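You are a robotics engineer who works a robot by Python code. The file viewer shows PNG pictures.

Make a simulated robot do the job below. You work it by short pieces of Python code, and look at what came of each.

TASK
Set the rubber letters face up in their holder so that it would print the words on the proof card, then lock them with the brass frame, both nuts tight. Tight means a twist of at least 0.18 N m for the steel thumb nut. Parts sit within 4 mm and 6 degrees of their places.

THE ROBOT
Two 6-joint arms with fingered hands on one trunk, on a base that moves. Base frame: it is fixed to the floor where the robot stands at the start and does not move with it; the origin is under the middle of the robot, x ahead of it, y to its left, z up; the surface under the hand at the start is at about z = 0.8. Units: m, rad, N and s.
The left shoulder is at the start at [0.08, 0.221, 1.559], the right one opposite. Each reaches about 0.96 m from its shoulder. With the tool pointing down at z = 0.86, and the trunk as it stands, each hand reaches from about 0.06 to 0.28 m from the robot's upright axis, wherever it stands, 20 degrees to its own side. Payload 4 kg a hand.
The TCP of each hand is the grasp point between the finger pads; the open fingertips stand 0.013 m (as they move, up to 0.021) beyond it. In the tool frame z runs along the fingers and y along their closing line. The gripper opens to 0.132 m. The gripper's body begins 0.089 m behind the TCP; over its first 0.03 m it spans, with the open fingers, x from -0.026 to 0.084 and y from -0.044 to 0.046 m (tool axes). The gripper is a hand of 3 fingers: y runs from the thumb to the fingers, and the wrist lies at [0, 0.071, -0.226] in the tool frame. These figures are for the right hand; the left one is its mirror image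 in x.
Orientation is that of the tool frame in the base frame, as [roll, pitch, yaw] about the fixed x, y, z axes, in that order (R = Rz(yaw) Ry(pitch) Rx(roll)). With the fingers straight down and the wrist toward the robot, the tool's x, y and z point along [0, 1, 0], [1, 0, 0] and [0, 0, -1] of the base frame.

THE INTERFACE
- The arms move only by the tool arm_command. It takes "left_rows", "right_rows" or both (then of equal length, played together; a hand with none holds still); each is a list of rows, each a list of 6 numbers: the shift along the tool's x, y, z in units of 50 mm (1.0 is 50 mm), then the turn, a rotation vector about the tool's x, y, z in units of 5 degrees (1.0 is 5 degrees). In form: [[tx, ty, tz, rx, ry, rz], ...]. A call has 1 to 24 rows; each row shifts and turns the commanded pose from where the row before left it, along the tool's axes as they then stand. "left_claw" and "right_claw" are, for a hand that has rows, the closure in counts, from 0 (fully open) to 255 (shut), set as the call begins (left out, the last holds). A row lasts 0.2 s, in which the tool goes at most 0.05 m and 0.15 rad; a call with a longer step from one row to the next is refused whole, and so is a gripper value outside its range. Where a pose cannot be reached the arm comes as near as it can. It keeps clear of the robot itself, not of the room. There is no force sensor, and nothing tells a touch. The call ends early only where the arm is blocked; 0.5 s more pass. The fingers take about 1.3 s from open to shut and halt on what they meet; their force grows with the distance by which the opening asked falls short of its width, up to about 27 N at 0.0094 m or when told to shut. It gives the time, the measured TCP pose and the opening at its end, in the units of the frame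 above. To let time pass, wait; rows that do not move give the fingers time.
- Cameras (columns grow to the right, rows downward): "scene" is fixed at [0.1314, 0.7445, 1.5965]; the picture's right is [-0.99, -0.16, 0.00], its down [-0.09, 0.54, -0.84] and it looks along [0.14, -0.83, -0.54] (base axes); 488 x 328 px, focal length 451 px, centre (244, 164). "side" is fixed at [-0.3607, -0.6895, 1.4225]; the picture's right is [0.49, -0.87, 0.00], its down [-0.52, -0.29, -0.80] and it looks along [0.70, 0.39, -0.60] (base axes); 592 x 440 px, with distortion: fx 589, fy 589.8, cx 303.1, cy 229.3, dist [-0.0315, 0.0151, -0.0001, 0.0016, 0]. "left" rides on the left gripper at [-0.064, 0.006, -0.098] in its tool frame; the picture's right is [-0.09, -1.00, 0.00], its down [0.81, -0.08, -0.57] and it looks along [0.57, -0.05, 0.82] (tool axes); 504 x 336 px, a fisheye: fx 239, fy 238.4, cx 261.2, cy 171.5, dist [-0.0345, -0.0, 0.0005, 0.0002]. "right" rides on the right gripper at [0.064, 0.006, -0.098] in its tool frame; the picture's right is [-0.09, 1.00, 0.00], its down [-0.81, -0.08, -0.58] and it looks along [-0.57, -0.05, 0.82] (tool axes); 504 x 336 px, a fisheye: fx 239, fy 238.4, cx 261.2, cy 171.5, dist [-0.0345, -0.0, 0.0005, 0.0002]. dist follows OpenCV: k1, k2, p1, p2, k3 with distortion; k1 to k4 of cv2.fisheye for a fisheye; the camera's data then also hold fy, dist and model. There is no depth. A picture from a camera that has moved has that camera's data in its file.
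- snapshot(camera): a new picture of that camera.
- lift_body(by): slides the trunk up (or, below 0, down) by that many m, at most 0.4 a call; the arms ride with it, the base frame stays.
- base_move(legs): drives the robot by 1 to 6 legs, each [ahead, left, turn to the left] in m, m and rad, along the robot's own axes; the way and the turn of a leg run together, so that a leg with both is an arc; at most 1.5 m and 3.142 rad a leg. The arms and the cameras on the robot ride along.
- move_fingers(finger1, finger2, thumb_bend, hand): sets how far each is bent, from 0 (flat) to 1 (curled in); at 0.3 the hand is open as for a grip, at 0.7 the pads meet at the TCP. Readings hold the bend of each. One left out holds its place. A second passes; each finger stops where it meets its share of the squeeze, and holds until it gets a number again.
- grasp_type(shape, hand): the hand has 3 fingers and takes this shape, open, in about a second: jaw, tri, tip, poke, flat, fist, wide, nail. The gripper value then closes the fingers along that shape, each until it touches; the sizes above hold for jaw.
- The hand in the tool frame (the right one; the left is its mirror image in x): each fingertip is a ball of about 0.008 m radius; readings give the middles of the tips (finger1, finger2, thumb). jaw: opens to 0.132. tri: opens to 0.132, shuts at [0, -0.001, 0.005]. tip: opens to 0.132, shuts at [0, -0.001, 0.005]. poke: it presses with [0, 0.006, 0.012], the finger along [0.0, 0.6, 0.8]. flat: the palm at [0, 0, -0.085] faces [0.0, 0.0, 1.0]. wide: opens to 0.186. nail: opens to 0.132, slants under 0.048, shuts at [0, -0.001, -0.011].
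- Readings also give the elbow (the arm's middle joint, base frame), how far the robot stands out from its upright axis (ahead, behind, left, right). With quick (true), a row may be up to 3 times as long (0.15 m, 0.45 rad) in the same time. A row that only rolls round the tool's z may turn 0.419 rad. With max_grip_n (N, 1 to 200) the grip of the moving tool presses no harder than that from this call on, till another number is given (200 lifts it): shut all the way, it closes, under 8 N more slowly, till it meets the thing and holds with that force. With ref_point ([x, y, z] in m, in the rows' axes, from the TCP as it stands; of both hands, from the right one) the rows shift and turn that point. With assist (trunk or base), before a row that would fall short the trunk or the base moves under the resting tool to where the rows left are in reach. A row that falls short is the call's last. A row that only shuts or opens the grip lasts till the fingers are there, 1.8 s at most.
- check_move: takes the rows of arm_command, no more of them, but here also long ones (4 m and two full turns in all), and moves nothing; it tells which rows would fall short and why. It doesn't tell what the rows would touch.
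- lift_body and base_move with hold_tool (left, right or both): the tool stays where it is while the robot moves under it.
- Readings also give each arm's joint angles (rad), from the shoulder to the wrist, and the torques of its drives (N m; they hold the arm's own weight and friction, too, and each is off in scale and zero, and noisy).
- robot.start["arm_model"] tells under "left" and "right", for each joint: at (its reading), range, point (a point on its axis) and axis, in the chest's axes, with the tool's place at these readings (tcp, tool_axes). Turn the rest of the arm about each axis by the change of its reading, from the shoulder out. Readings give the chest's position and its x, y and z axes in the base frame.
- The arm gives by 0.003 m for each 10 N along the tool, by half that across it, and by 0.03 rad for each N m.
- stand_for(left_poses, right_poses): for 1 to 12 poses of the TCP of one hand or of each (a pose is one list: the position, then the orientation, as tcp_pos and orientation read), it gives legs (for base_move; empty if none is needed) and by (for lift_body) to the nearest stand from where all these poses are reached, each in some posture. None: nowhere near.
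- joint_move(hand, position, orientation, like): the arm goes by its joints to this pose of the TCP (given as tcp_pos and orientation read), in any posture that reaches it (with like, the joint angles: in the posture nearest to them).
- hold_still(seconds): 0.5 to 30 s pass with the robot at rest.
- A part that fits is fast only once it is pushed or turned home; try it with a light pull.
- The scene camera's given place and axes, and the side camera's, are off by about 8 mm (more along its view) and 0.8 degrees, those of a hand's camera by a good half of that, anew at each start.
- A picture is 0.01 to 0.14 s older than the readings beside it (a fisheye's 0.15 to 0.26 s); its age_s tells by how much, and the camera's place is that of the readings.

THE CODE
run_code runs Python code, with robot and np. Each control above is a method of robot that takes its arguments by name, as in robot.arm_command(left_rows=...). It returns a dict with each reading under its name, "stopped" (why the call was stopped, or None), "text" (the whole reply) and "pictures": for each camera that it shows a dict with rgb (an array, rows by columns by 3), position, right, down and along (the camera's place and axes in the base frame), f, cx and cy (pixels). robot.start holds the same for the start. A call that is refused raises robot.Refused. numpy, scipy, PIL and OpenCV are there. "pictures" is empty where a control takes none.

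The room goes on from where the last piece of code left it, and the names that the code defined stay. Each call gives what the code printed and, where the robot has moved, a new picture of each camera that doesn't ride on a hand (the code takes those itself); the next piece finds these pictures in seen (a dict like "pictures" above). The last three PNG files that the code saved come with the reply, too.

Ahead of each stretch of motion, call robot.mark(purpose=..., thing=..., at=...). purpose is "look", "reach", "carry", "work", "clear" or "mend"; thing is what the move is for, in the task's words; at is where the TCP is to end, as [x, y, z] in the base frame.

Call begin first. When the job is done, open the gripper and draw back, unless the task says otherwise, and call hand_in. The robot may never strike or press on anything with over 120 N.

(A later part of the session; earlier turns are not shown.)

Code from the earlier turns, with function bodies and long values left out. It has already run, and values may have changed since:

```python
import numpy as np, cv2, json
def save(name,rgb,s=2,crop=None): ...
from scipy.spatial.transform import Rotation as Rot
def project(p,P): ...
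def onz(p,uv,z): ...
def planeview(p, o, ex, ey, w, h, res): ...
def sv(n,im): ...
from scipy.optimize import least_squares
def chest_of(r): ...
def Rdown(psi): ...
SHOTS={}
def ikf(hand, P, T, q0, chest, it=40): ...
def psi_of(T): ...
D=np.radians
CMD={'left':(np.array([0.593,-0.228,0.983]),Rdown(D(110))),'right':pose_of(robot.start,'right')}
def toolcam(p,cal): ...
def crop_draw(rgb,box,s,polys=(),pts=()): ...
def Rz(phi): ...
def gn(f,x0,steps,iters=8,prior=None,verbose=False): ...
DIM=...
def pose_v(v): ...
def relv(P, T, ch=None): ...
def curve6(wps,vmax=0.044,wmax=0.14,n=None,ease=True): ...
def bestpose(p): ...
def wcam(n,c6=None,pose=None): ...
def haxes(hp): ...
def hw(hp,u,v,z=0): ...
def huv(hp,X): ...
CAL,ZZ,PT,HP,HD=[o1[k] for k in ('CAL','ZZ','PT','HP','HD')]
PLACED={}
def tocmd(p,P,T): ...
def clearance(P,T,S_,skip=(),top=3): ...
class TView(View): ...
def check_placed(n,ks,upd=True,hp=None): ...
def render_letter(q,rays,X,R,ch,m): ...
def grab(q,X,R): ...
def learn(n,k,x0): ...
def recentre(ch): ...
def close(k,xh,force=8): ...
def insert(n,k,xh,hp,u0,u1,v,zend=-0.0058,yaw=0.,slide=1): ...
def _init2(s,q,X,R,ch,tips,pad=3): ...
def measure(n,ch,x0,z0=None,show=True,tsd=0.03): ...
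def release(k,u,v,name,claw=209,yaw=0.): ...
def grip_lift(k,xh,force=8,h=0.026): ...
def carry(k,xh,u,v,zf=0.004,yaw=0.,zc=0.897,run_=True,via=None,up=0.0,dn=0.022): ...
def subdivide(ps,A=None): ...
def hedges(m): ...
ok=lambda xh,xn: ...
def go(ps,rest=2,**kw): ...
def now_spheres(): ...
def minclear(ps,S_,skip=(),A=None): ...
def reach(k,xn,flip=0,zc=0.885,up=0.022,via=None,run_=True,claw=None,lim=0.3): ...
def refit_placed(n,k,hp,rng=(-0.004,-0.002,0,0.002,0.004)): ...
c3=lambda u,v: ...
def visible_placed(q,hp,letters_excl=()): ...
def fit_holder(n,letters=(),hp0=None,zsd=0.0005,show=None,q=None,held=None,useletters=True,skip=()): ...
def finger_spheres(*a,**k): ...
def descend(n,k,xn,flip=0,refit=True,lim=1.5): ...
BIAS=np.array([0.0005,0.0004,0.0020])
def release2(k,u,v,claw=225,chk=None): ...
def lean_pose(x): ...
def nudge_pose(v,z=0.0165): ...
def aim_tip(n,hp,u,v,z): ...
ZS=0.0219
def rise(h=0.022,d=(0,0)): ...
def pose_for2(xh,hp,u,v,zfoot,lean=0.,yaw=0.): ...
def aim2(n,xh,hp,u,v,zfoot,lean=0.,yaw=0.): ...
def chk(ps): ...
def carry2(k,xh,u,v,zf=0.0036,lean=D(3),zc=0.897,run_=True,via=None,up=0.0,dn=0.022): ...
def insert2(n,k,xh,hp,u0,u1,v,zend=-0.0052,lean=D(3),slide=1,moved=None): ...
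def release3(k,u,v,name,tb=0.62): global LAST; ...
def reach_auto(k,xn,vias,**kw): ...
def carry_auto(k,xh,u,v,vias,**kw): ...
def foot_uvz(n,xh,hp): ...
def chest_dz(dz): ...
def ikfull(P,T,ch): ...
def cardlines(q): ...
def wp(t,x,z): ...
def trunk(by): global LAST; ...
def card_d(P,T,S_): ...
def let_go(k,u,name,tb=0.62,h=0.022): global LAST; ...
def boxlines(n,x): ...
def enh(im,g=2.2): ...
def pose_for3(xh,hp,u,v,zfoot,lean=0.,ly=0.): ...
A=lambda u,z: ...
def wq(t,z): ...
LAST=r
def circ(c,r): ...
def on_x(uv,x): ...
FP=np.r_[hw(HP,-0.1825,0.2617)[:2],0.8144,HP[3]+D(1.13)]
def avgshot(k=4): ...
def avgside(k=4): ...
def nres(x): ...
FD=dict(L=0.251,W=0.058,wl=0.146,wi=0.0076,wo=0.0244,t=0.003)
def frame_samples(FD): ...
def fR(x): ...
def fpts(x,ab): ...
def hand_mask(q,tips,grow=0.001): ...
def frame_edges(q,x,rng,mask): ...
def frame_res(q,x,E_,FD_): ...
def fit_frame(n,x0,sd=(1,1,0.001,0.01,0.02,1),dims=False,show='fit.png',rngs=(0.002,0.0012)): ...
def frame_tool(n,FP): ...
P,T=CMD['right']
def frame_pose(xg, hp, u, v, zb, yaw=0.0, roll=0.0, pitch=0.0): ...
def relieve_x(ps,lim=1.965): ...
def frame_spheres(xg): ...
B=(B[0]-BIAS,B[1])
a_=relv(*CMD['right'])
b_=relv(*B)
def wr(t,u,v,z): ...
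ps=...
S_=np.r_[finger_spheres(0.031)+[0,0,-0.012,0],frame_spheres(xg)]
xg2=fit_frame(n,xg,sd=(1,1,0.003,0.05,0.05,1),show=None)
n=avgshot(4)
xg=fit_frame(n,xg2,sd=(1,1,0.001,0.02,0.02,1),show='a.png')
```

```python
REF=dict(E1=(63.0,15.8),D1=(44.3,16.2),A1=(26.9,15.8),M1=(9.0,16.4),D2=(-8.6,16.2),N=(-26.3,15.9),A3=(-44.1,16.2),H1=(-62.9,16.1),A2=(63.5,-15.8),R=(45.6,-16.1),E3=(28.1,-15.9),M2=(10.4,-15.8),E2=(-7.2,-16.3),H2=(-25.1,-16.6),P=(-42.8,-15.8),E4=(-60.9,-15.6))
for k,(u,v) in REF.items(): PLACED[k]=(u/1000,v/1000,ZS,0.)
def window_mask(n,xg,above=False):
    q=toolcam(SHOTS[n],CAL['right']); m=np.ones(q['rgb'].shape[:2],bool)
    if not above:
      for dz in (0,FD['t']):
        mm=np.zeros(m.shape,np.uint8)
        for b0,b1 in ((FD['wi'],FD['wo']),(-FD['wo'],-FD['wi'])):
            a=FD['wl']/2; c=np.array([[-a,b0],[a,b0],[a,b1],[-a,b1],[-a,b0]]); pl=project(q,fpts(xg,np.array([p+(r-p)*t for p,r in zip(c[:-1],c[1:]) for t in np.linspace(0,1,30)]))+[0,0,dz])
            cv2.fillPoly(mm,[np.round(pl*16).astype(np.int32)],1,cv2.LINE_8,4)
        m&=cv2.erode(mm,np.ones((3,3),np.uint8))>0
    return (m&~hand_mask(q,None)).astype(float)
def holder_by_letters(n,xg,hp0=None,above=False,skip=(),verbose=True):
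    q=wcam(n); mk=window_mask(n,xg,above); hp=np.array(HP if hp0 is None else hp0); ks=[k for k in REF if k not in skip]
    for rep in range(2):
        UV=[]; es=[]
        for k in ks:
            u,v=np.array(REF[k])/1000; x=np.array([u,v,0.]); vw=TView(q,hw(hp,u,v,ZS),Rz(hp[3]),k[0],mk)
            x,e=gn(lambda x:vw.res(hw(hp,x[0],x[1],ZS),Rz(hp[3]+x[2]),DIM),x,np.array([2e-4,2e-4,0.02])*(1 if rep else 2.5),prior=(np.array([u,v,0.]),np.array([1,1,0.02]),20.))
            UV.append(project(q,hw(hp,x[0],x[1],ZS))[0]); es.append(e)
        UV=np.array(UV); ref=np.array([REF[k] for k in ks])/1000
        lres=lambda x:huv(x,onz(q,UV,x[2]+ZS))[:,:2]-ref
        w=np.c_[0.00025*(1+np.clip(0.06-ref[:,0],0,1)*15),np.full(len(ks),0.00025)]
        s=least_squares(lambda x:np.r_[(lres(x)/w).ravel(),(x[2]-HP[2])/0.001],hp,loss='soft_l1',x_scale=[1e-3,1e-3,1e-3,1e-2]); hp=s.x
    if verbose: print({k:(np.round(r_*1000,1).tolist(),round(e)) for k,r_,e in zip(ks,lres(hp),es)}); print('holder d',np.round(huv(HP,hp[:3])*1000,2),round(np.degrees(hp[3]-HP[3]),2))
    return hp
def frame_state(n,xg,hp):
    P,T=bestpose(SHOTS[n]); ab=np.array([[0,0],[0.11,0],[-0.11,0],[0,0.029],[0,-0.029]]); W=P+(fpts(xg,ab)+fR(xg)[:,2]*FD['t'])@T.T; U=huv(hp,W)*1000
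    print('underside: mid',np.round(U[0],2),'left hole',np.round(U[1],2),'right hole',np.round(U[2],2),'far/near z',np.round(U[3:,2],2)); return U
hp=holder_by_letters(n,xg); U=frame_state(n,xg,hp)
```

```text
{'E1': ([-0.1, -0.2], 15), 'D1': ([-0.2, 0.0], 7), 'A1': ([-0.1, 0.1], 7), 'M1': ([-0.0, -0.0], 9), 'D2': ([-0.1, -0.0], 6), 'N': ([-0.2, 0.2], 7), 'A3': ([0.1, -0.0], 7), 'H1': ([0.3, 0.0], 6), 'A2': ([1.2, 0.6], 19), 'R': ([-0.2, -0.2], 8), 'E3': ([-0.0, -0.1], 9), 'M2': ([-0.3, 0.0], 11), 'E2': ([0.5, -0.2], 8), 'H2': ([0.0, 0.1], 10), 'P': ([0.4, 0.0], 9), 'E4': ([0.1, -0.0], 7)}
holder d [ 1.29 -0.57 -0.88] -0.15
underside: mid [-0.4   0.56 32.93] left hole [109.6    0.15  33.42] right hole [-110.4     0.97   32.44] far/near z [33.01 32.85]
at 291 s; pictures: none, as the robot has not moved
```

```python
def cross(im,col=(0,255,0),rs=(0.003,),res=0.00005):
    im=np.ascontiguousarray(im); h,w=im.shape[:2]
    for r_ in rs: cv2.circle(im,(w//2,h//2),int(r_/res),col,1,cv2.LINE_AA)
    cv2.drawMarker(im,(w//2,h//2),col,cv2.MARKER_CROSS,10,1); return im
def studview(nm,sg,z=0.015,hp=None):
    hp=SHOTS[nm].get('hp',HP) if hp is None else hp; a,b=haxes(hp); q=wcam(nm)
    return cross(planeview(q,hw(hp,sg*0.11+0.009,0.009,z),-a,-b,0.018001,0.018001,0.00005))
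row1=[studview('R73',1),studview('R75',1),studview('R66',1),studview('R73',1,0.0)]
row2=[studview('R66',-1),studview('R67',-1),studview('R66',-1,0.0)]
q=toolcam(SHOTS[n],CAL['right']); R=fR(xg); row2.append(cross(planeview(q,fpts(xg,np.array([[-0.11+0.009,0.009]]))[0],-R[:,0],-R[:,1],0.018001,0.018001,0.00005),rs=(0.0035,)))
def holeview(nm,sg):
    q=wcam(nm); R=Rdown(FP[3]); return cross(planeview(q,FP[:3]+R@np.array([sg*0.11+0.009,0.009,0]),-R[:,0],-R[:,1],0.018001,0.018001,0.00005),rs=(0.0035,))
row3=[holeview('R98',1),holeview('R106',-1),holeview('R113',-1),studview('R76',-1,hp=HP)]
sv('a.png',np.concatenate([np.concatenate(r_,1) for r_ in (row1,row2,row3)],0))
```

```text
at 291 s; pictures: a.png
```

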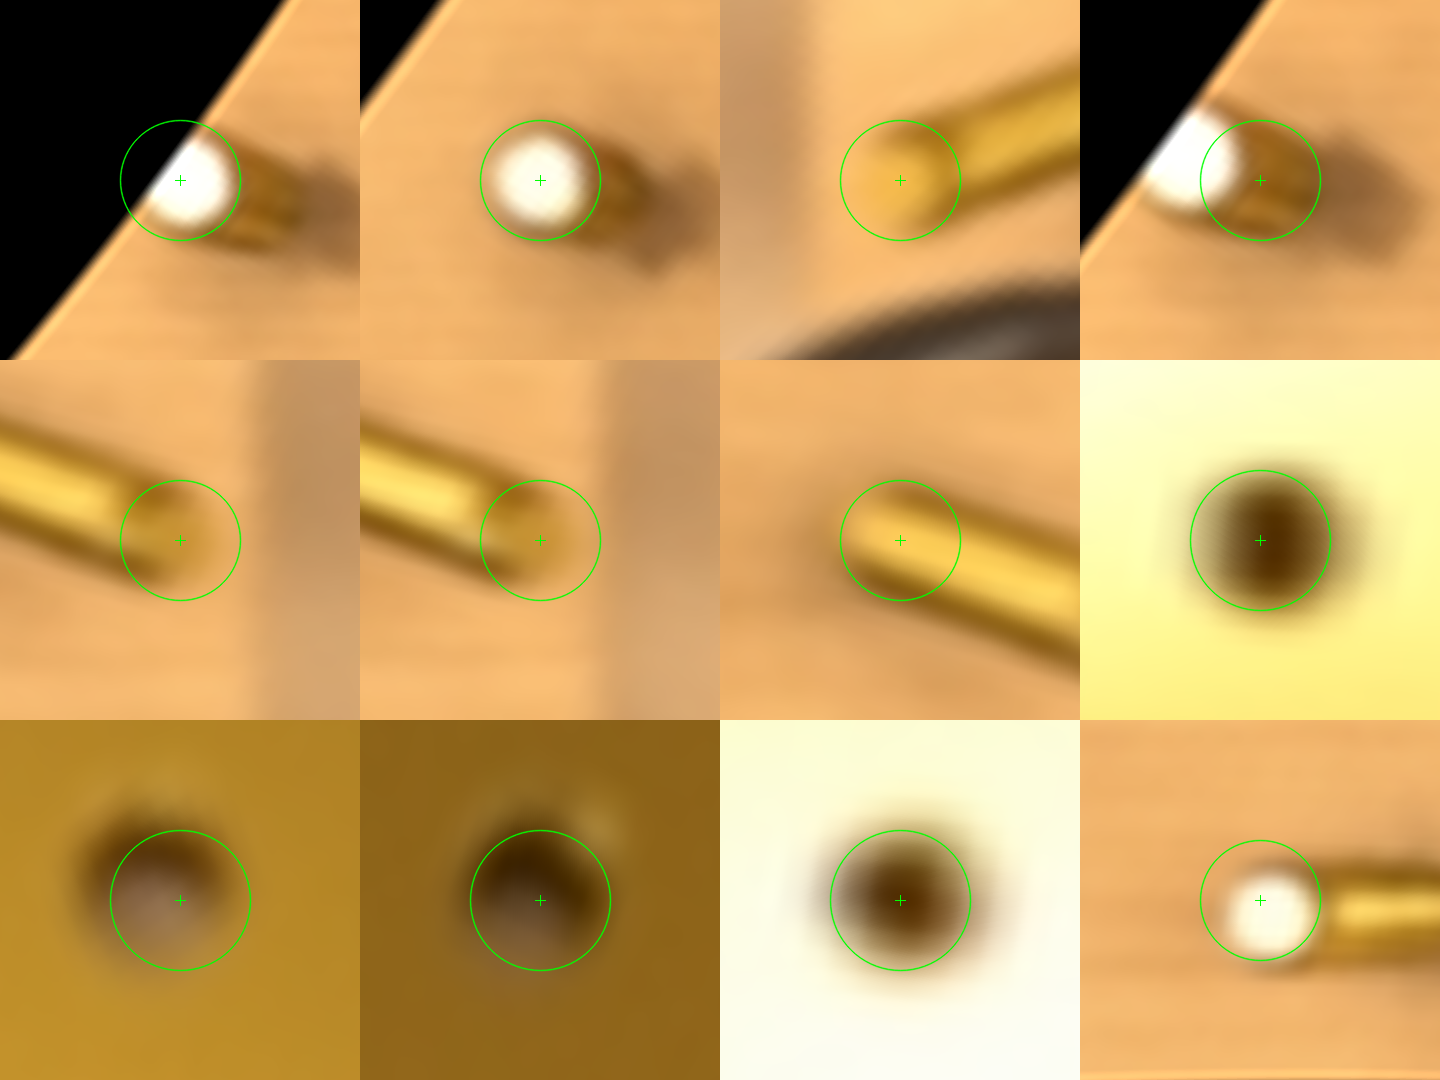

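```python
def faim(n,xg,hp,zb,u=0.0003,v=-0.0003,**k): return tocmd(SHOTS[n],*frame_pose(xg,hp,u,v,zb,**k))
go([faim(n,xg,hp,z) for z in (0.027,0.023,0.0208)],rest=1)
def flook(xg,hp,above=False):
    n=avgshot(3); x=fit_frame(n,xg,sd=(1,1,0.0007,0.01,0.01,1),show='a.png'); hp=holder_by_letters(n,x,hp,above=above); U=frame_state(n,x,hp)
    print(LAST['right_fingertips'],LAST['right_joint torques']); sv('b.png',crop_draw(avgside(3),(190,170,350,315),7,[],[])); return n,x,hp,U
n,xg,hp,U=flook(xg,hp)
```

```text
t 292.4 stopped None cmd [ 0.2506 -0.2775  0.8566] -18.5 err mm [-0.2 -0.8  2.2] deg [ 0.03 -0.18 -0.16] w 0.0443 q [-0.216, -0.192, 0.0, 1.499, 0.353, -1.892, 0.548] trunk 0.001
R120 frame in tool mm [ 0.16 -1.32 -3.38] deg [ 0.6  -0.29  0.08] n 276 med 0.55
{'E1': ([5.0, 0.0], 29), 'D1': ([0.2, -0.6], 30), 'A1': ([-0.1, 0.3], 28), 'M1': ([-0.1, -0.0], 20), 'D2': ([1.8, 0.1], 24), 'N': ([0.7, -0.1], 21), 'A3': ([-0.9, -0.4], 7), 'H1': ([-0.4, -0.3], 11), 'A2': ([0.1, 0.9], 31), 'R': ([-0.5, 0.0], 32), 'E3': ([-2.8, 0.0], 14), 'M2': ([-0.1, -0.9], 13), 'E2': ([-2.0, 0.2], 9), 'H2': ([1.4, -0.6], 20), 'P': ([-0.8, 0.6], 9), 'E4': ([0.0, 0.7], 8)}
holder d [ 2.75 -0.43  2.22] -0.55
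underside: mid [-3.38 -0.46 17.28] left hole [106.62  -0.64  17.35] right hole [-113.38   -0.29   17.2 ] far/near z [17.4  17.15]
[[0.0114, 0.0316, -0.01], [-0.0121, 0.0306, -0.0099], [-0.0001, -0.0315, -0.0124]] [0.09, 3.83, 0.3, 6.6, 0.44, -0.61, 0.03]
at 292 s; pictures: scene, side, a.png, b.png
```

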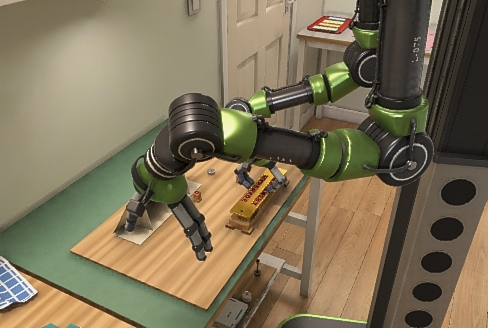

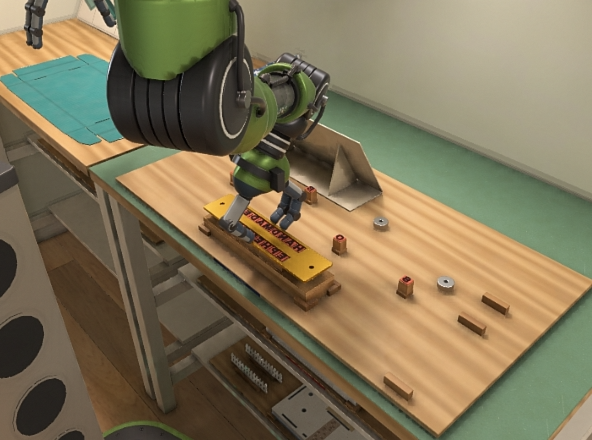

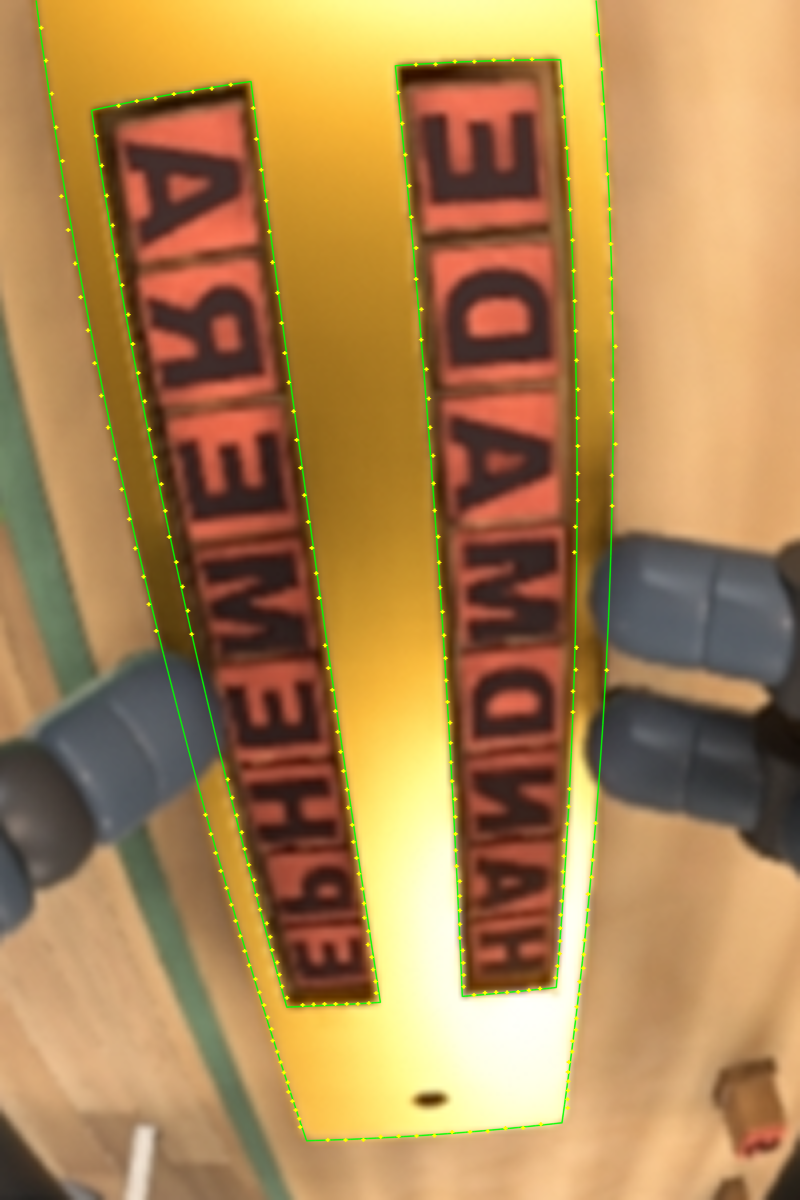

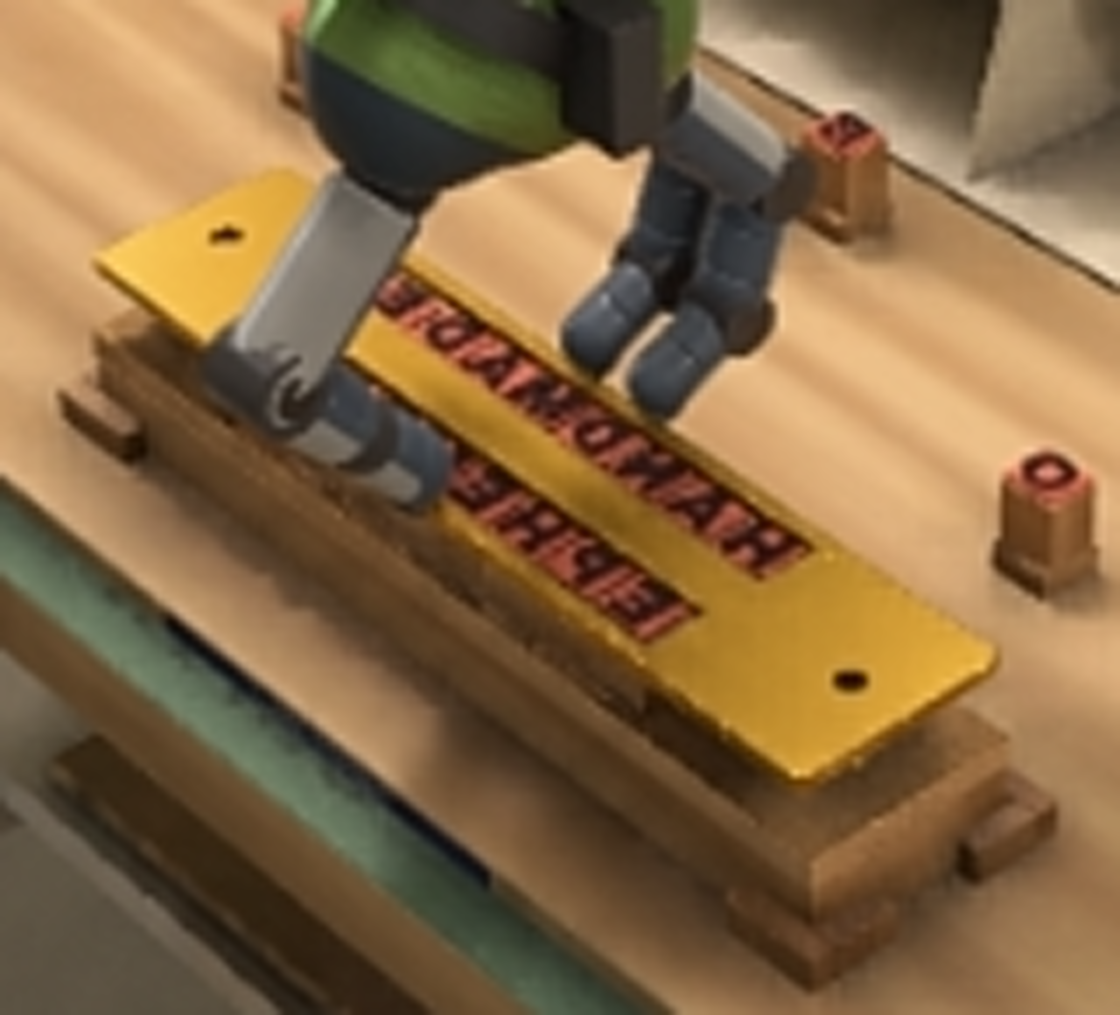

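```python
def hp_guess(n,xg,zb,u=0.0003,v=-0.0003):
    P,T=bestpose(SHOTS[n]); X=P+T@xg[:3]; R=T@fR(xg); psi=psi_of(R); h=np.r_[X,psi]
    return np.r_[hw(h,-u,-v,-zb-FD['t']),psi]
hp=holder_by_letters(n,xg,hp_guess(n,xg,0.0208)); hp=holder_by_letters(n,xg,hp); U=frame_state(n,xg,hp)
```

```text
{'E1': ([-0.0, 0.0], 12), 'D1': ([-0.0, 0.1], 8), 'A1': ([-0.0, 0.1], 11), 'M1': ([-0.0, -0.0], 11), 'D2': ([-0.1, 0.1], 10), 'N': ([-0.4, 0.2], 8), 'A3': ([0.0, -0.1], 7), 'H1': ([0.1, -0.2], 8), 'A2': ([0.0, -0.1], 10), 'R': ([-0.0, -0.2], 10), 'E3': ([-0.1, -0.1], 12), 'M2': ([0.1, 0.1], 9), 'E2': ([0.2, -0.1], 10), 'H2': ([0.0, 0.0], 9), 'P': ([0.3, 0.1], 8), 'E4': ([0.7, 0.0], 8)}
holder d [-1.49 -0.74 -0.73] -0.17
{'E1': ([-0.0, 0.0], 12), 'D1': ([-0.0, 0.1], 8), 'A1': ([-0.0, 0.1], 11), 'M1': ([-0.0, -0.0], 11), 'D2': ([-0.1, 0.1], 10), 'N': ([-0.4, 0.2], 8), 'A3': ([0.0, -0.1], 7), 'H1': ([0.1, -0.2], 8), 'A2': ([0.0, -0.1], 10), 'R': ([-0.0, -0.2], 10), 'E3': ([-0.1, -0.1], 12), 'M2': ([0.1, 0.1], 9), 'E2': ([0.2, -0.1], 10), 'H2': ([0.0, 0.0], 9), 'P': ([0.3, 0.1], 8), 'E4': ([0.7, 0.0], 8)}
holder d [-1.49 -0.75 -0.73] -0.17
underside: mid [ 0.86 -0.18 20.22] left hole [110.86   0.37  20.3 ] right hole [-109.14   -0.74   20.15] far/near z [20.35 20.1 ]
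at 292 s; pictures: none, as the robot has not moved
```

```python
def flook(xg,zb,above=False,u=0.0003,v=-0.0003):
    n=avgshot(3); x=fit_frame(n,xg,sd=(1,1,0.0007,0.01,0.01,1),show='a.png'); hp=holder_by_letters(n,x,hp_guess(n,x,zb,u,v),above=above,verbose=False); hp=holder_by_letters(n,x,hp,above=above); U=frame_state(n,x,hp)
    print(LAST['right_fingertips'],LAST['right_joint torques']); sv('b.png',crop_draw(avgside(3),(190,170,350,315),7,[],[])); return n,x,hp,U
go([faim(n,xg,hp,z) for z in (0.020,0.0185,0.0165)],rest=1)
n,xg,hp,U=flook(xg,0.0165,above=True)
```

```text
t 293.7 stopped None cmd [ 0.2503 -0.278   0.8528] -18.2 err mm [-0.2 -1.1  0.5] deg [-0.16  0.04  0.07] w 0.0443 q [-0.218, -0.182, 0.0, 1.471, 0.347, -1.89, 0.539] trunk 0.001
R121 frame in tool mm [ 0.59 -1.24 -3.25] deg [ 1.23 -0.54  0.11] n 270 med 0.56
{'E1': ([0.1, 0.1], 12), 'D1': ([0.1, -0.2], 9), 'A1': ([0.1, 0.2], 13), 'M1': ([0.1, -0.4], 12), 'D2': ([-0.2, -0.0], 9), 'N': ([-0.2, 0.2], 9), 'A3': ([-0.0, -0.0], 8), 'H1': ([0.2, -0.1], 12), 'A2': ([-0.0, -0.3], 10), 'R': ([-0.1, -0.0], 10), 'E3': ([-0.2, 0.1], 13), 'M2': ([-0.1, 0.2], 12), 'E2': ([-0.2, 0.5], 10), 'H2': ([-0.0, 0.5], 11), 'P': ([0.2, -0.2], 9), 'E4': ([0.5, -0.3], 8)}
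holder d [-0.83 -0.51 -0.99] -0.29
underside: mid [-0.39 -0.42 15.01] left hole [109.6   -1.09  14.12] right hole [-110.39    0.25   15.9 ] far/near z [14.6  15.43]
[[0.0114, 0.0316, -0.01], [-0.0121, 0.0306, -0.0099], [-0.0001, -0.0315, -0.0124]] [-0.99, 4.32, -0.02, 6.15, 0.51, -0.61, 0.09]
at 294 s; pictures: scene, side, a.png, b.png
```

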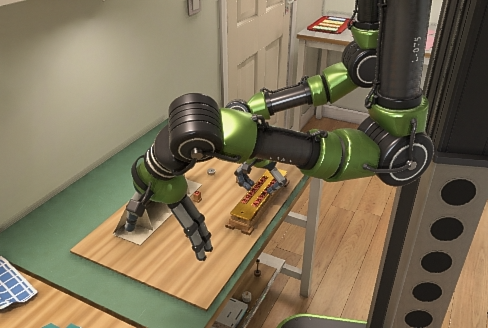

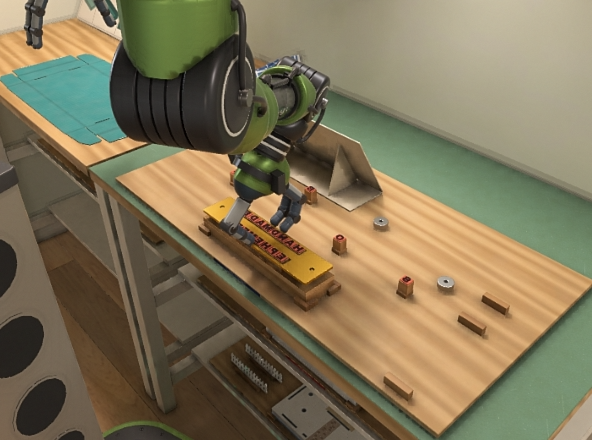

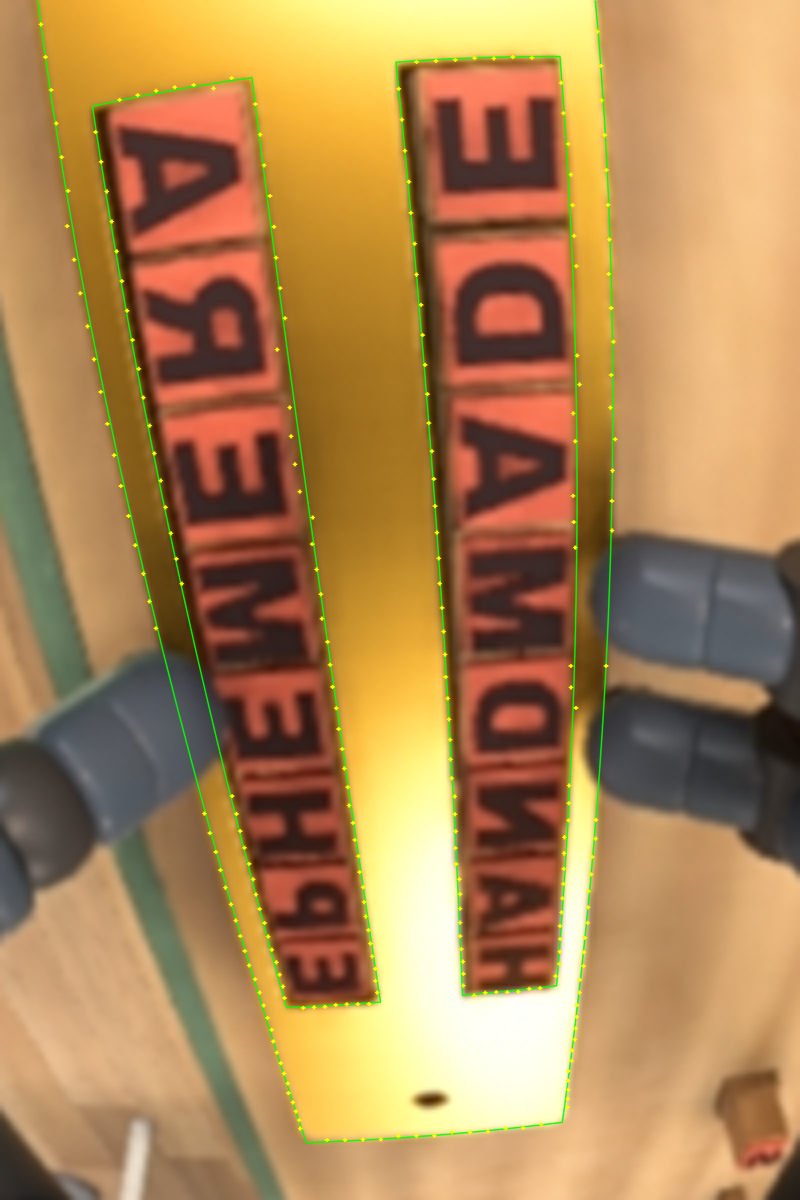

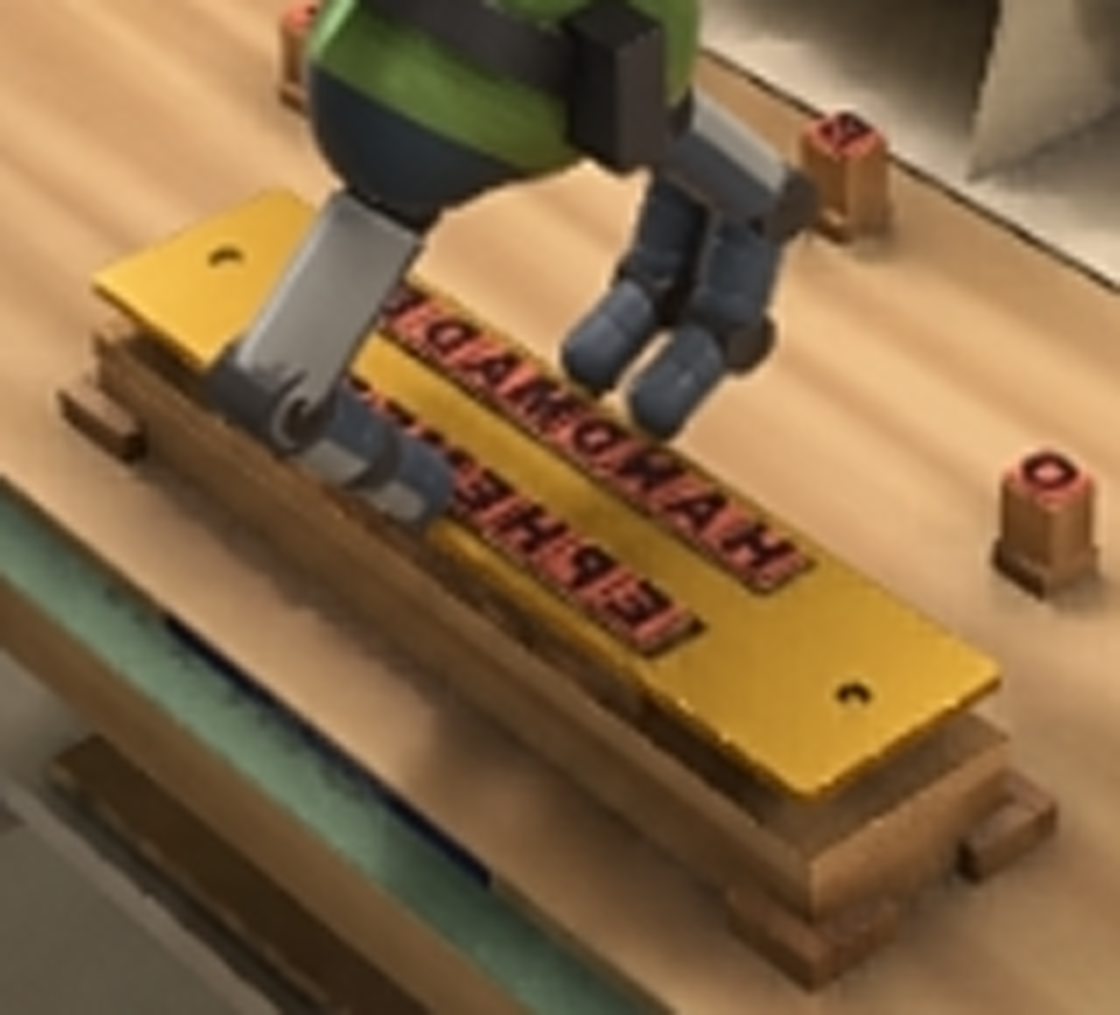

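```python
XG=np.r_[0.00017,-0.00133,-0.00342,D(0.7),D(-0.28),D(0.06)]
U=frame_state(n,XG,hp)
G=[faim(n,XG,hp,z,u=0.0001,v=-0.0002,yaw=D(0.04)) for z in (0.0152,0.0135,0.011)]
go(G,rest=1)
def flook2(zb):
    n=avgshot(3); q=toolcam(SHOTS[n],CAL['right']); mask=hand_mask(q,None)
    E_=frame_edges(q,XG,0.002,mask); S=frame_samples(FD)[E_[:,0].astype(int)]
    keep_=(S[:,4]==4)|((S[:,4]==0)&((S[:,1]<0)|(np.abs(S[:,0])>0.08)))|((S[:,4]==1)&(S[:,1]>0))|((S[:,4]==2)&(S[:,1]<0)); E_=E_[keep_]
    x=least_squares(lambda y:np.r_[frame_res(q,y,E_,FD),(y-XG)/[0.0005,1,0.001,0.01,0.01,1]],XG,loss='soft_l1',x_scale=1e-3).x
    print(n,'frame in tool',np.round(x[:3]*1000,2),np.round(np.degrees(x[3:]),2))
    hp=holder_by_letters(n,x,hp_guess(n,x,zb),above=True,verbose=False); hp=holder_by_letters(n,x,hp,above=True); U=frame_state(n,x,hp)
    print(LAST['right_fingertips'],LAST['right_joint torques']); sv('b.png',crop_draw(avgside(3),(190,170,350,315),7,[],[])); sv('a.png',crop_draw(q['rgb'],(170,0,370,300),4,[],list(E_[:,1:]))); return n,x,hp,U
n,xg,hp,U=flook2(0.011)
```

```text
underside: mid [-0.8  -0.48 15.18] left hole [109.2   -1.24  14.79] right hole [-110.8     0.27   15.56] far/near z [15.03 15.33]
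t 294.8 stopped None cmd [ 0.2508 -0.2772  0.8487] -18.5 err mm [-0.4 -0.1  1.8] deg [-0.13  0.04 -0.04] w 0.0443 q [-0.22, -0.18, 0.0, 1.461, 0.351, -1.871, 0.543] trunk 0.001
R122 frame in tool [ 0.26 -1.24 -3.91] [ 0.94 -0.24  0.03]
{'E1': ([0.0, 0.1], 12), 'D1': ([0.0, -0.3], 9), 'A1': ([0.0, 0.3], 12), 'M1': ([0.1, -0.4], 13), 'D2': ([-0.2, -0.1], 9), 'N': ([-0.3, 0.0], 9), 'A3': ([-0.0, -0.1], 8), 'H1': ([0.3, 0.1], 12), 'A2': ([0.0, -0.3], 10), 'R': ([-0.0, -0.0], 10), 'E3': ([-0.1, 0.1], 11), 'M2': ([-0.0, 0.8], 12), 'E2': ([0.0, 1.3], 9), 'H2': ([-0.2, 0.5], 10), 'P': ([0.2, -0.2], 8), 'E4': ([0.3, -0.4], 9)}
holder d [-0.25 -1.33 -1.32] -0.22
underside: mid [ 0.72  0.19 12.98] left hole [110.72   0.34  13.07] right hole [-1.0928e+02  4.0000e-02  1.2890e+01] far/near z [12.89 13.06]
[[0.0114, 0.0316, -0.01], [-0.0121, 0.0306, -0.0099], [-0.0001, -0.0315, -0.0124]] [-0.86, 5.0, 0.25, 5.33, 0.45, -0.45, 0.07]
at 295 s; pictures: scene, side, b.png, a.png
```

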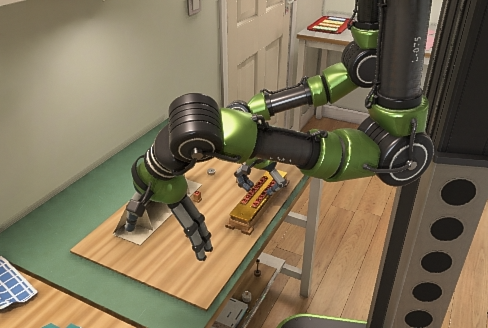

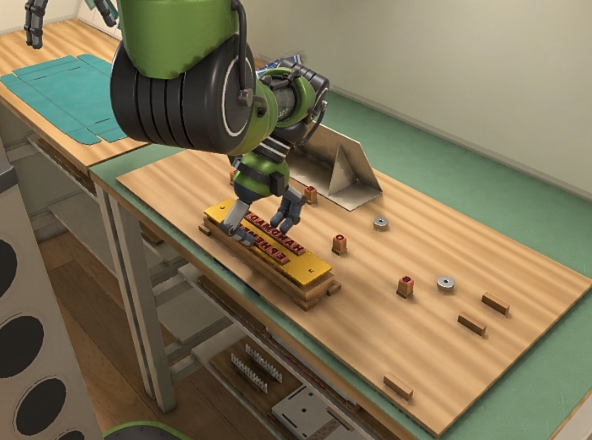

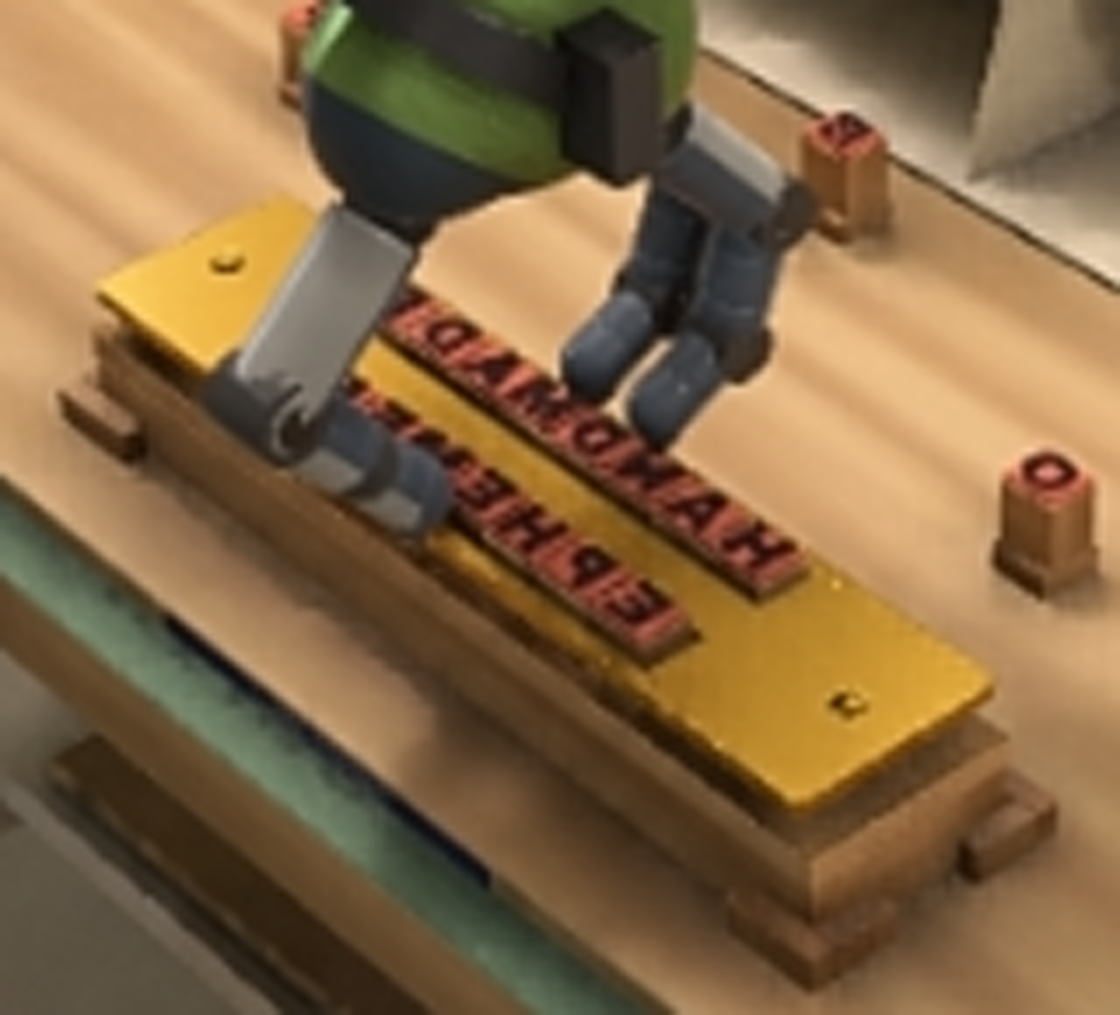

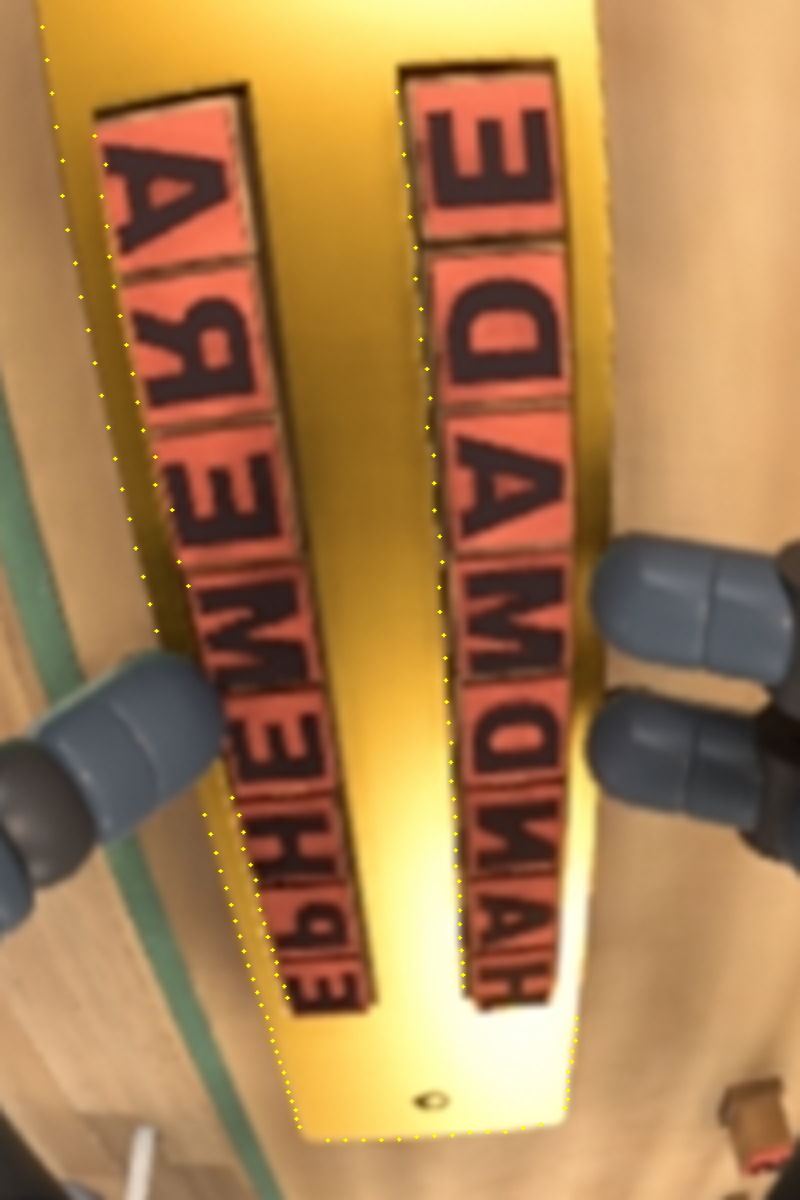

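```python
G=[faim(n,xg,hp,z,u=0.0002,v=-0.0002) for z in (0.010,0.007,0.004,0.0015,0.0)]
go(G,rest=1)
n,xg,hp,U=flook2(0.002)
```

```text
t 296.3 stopped None cmd [ 0.2503 -0.2776  0.8357] -18.4 err mm [-1.2 -0.2  4.8] deg [0.11 0.26 0.17] w 0.0448 q [-0.216, -0.168, 0.0, 1.415, 0.347, -1.843, 0.524] trunk 0.001
R123 frame in tool [ 0.61 -1.   -4.21] [ 0.96 -0.27  0.03]
{'E1': ([0.1, 0.1], 12), 'D1': ([0.0, -0.2], 10), 'A1': ([0.0, 0.3], 13), 'M1': ([0.2, -0.5], 13), 'D2': ([-0.2, -0.1], 12), 'N': ([-0.0, 0.1], 11), 'A3': ([-0.0, -0.2], 11), 'H1': ([0.3, 0.1], 12), 'A2': ([0.0, -0.4], 10), 'R': ([-0.1, -0.1], 11), 'E3': ([-0.2, 0.1], 12), 'M2': ([0.0, 0.6], 15), 'E2': ([-0.1, 1.1], 12), 'H2': ([-0.3, 0.4], 11), 'P': ([-0.0, -0.2], 10), 'E4': ([0.2, -0.3], 9)}
holder d [-0.28 -1.51 -0.26] -0.27
underside: mid [ 0.14 -0.39  2.28] left hole [110.14  -0.69   2.51] right hole [-1.0985e+02 -9.0000e-02  2.0400e+00] far/near z [2.11 2.44]
[[0.0114, 0.0316, -0.01], [-0.0121, 0.0306, -0.0099], [-0.0001, -0.0315, -0.0124]] [-0.18, 2.49, 0.31, 3.01, 0.42, -0.1, 0.18]
at 296 s; pictures: scene, side, b.png, a.png
```

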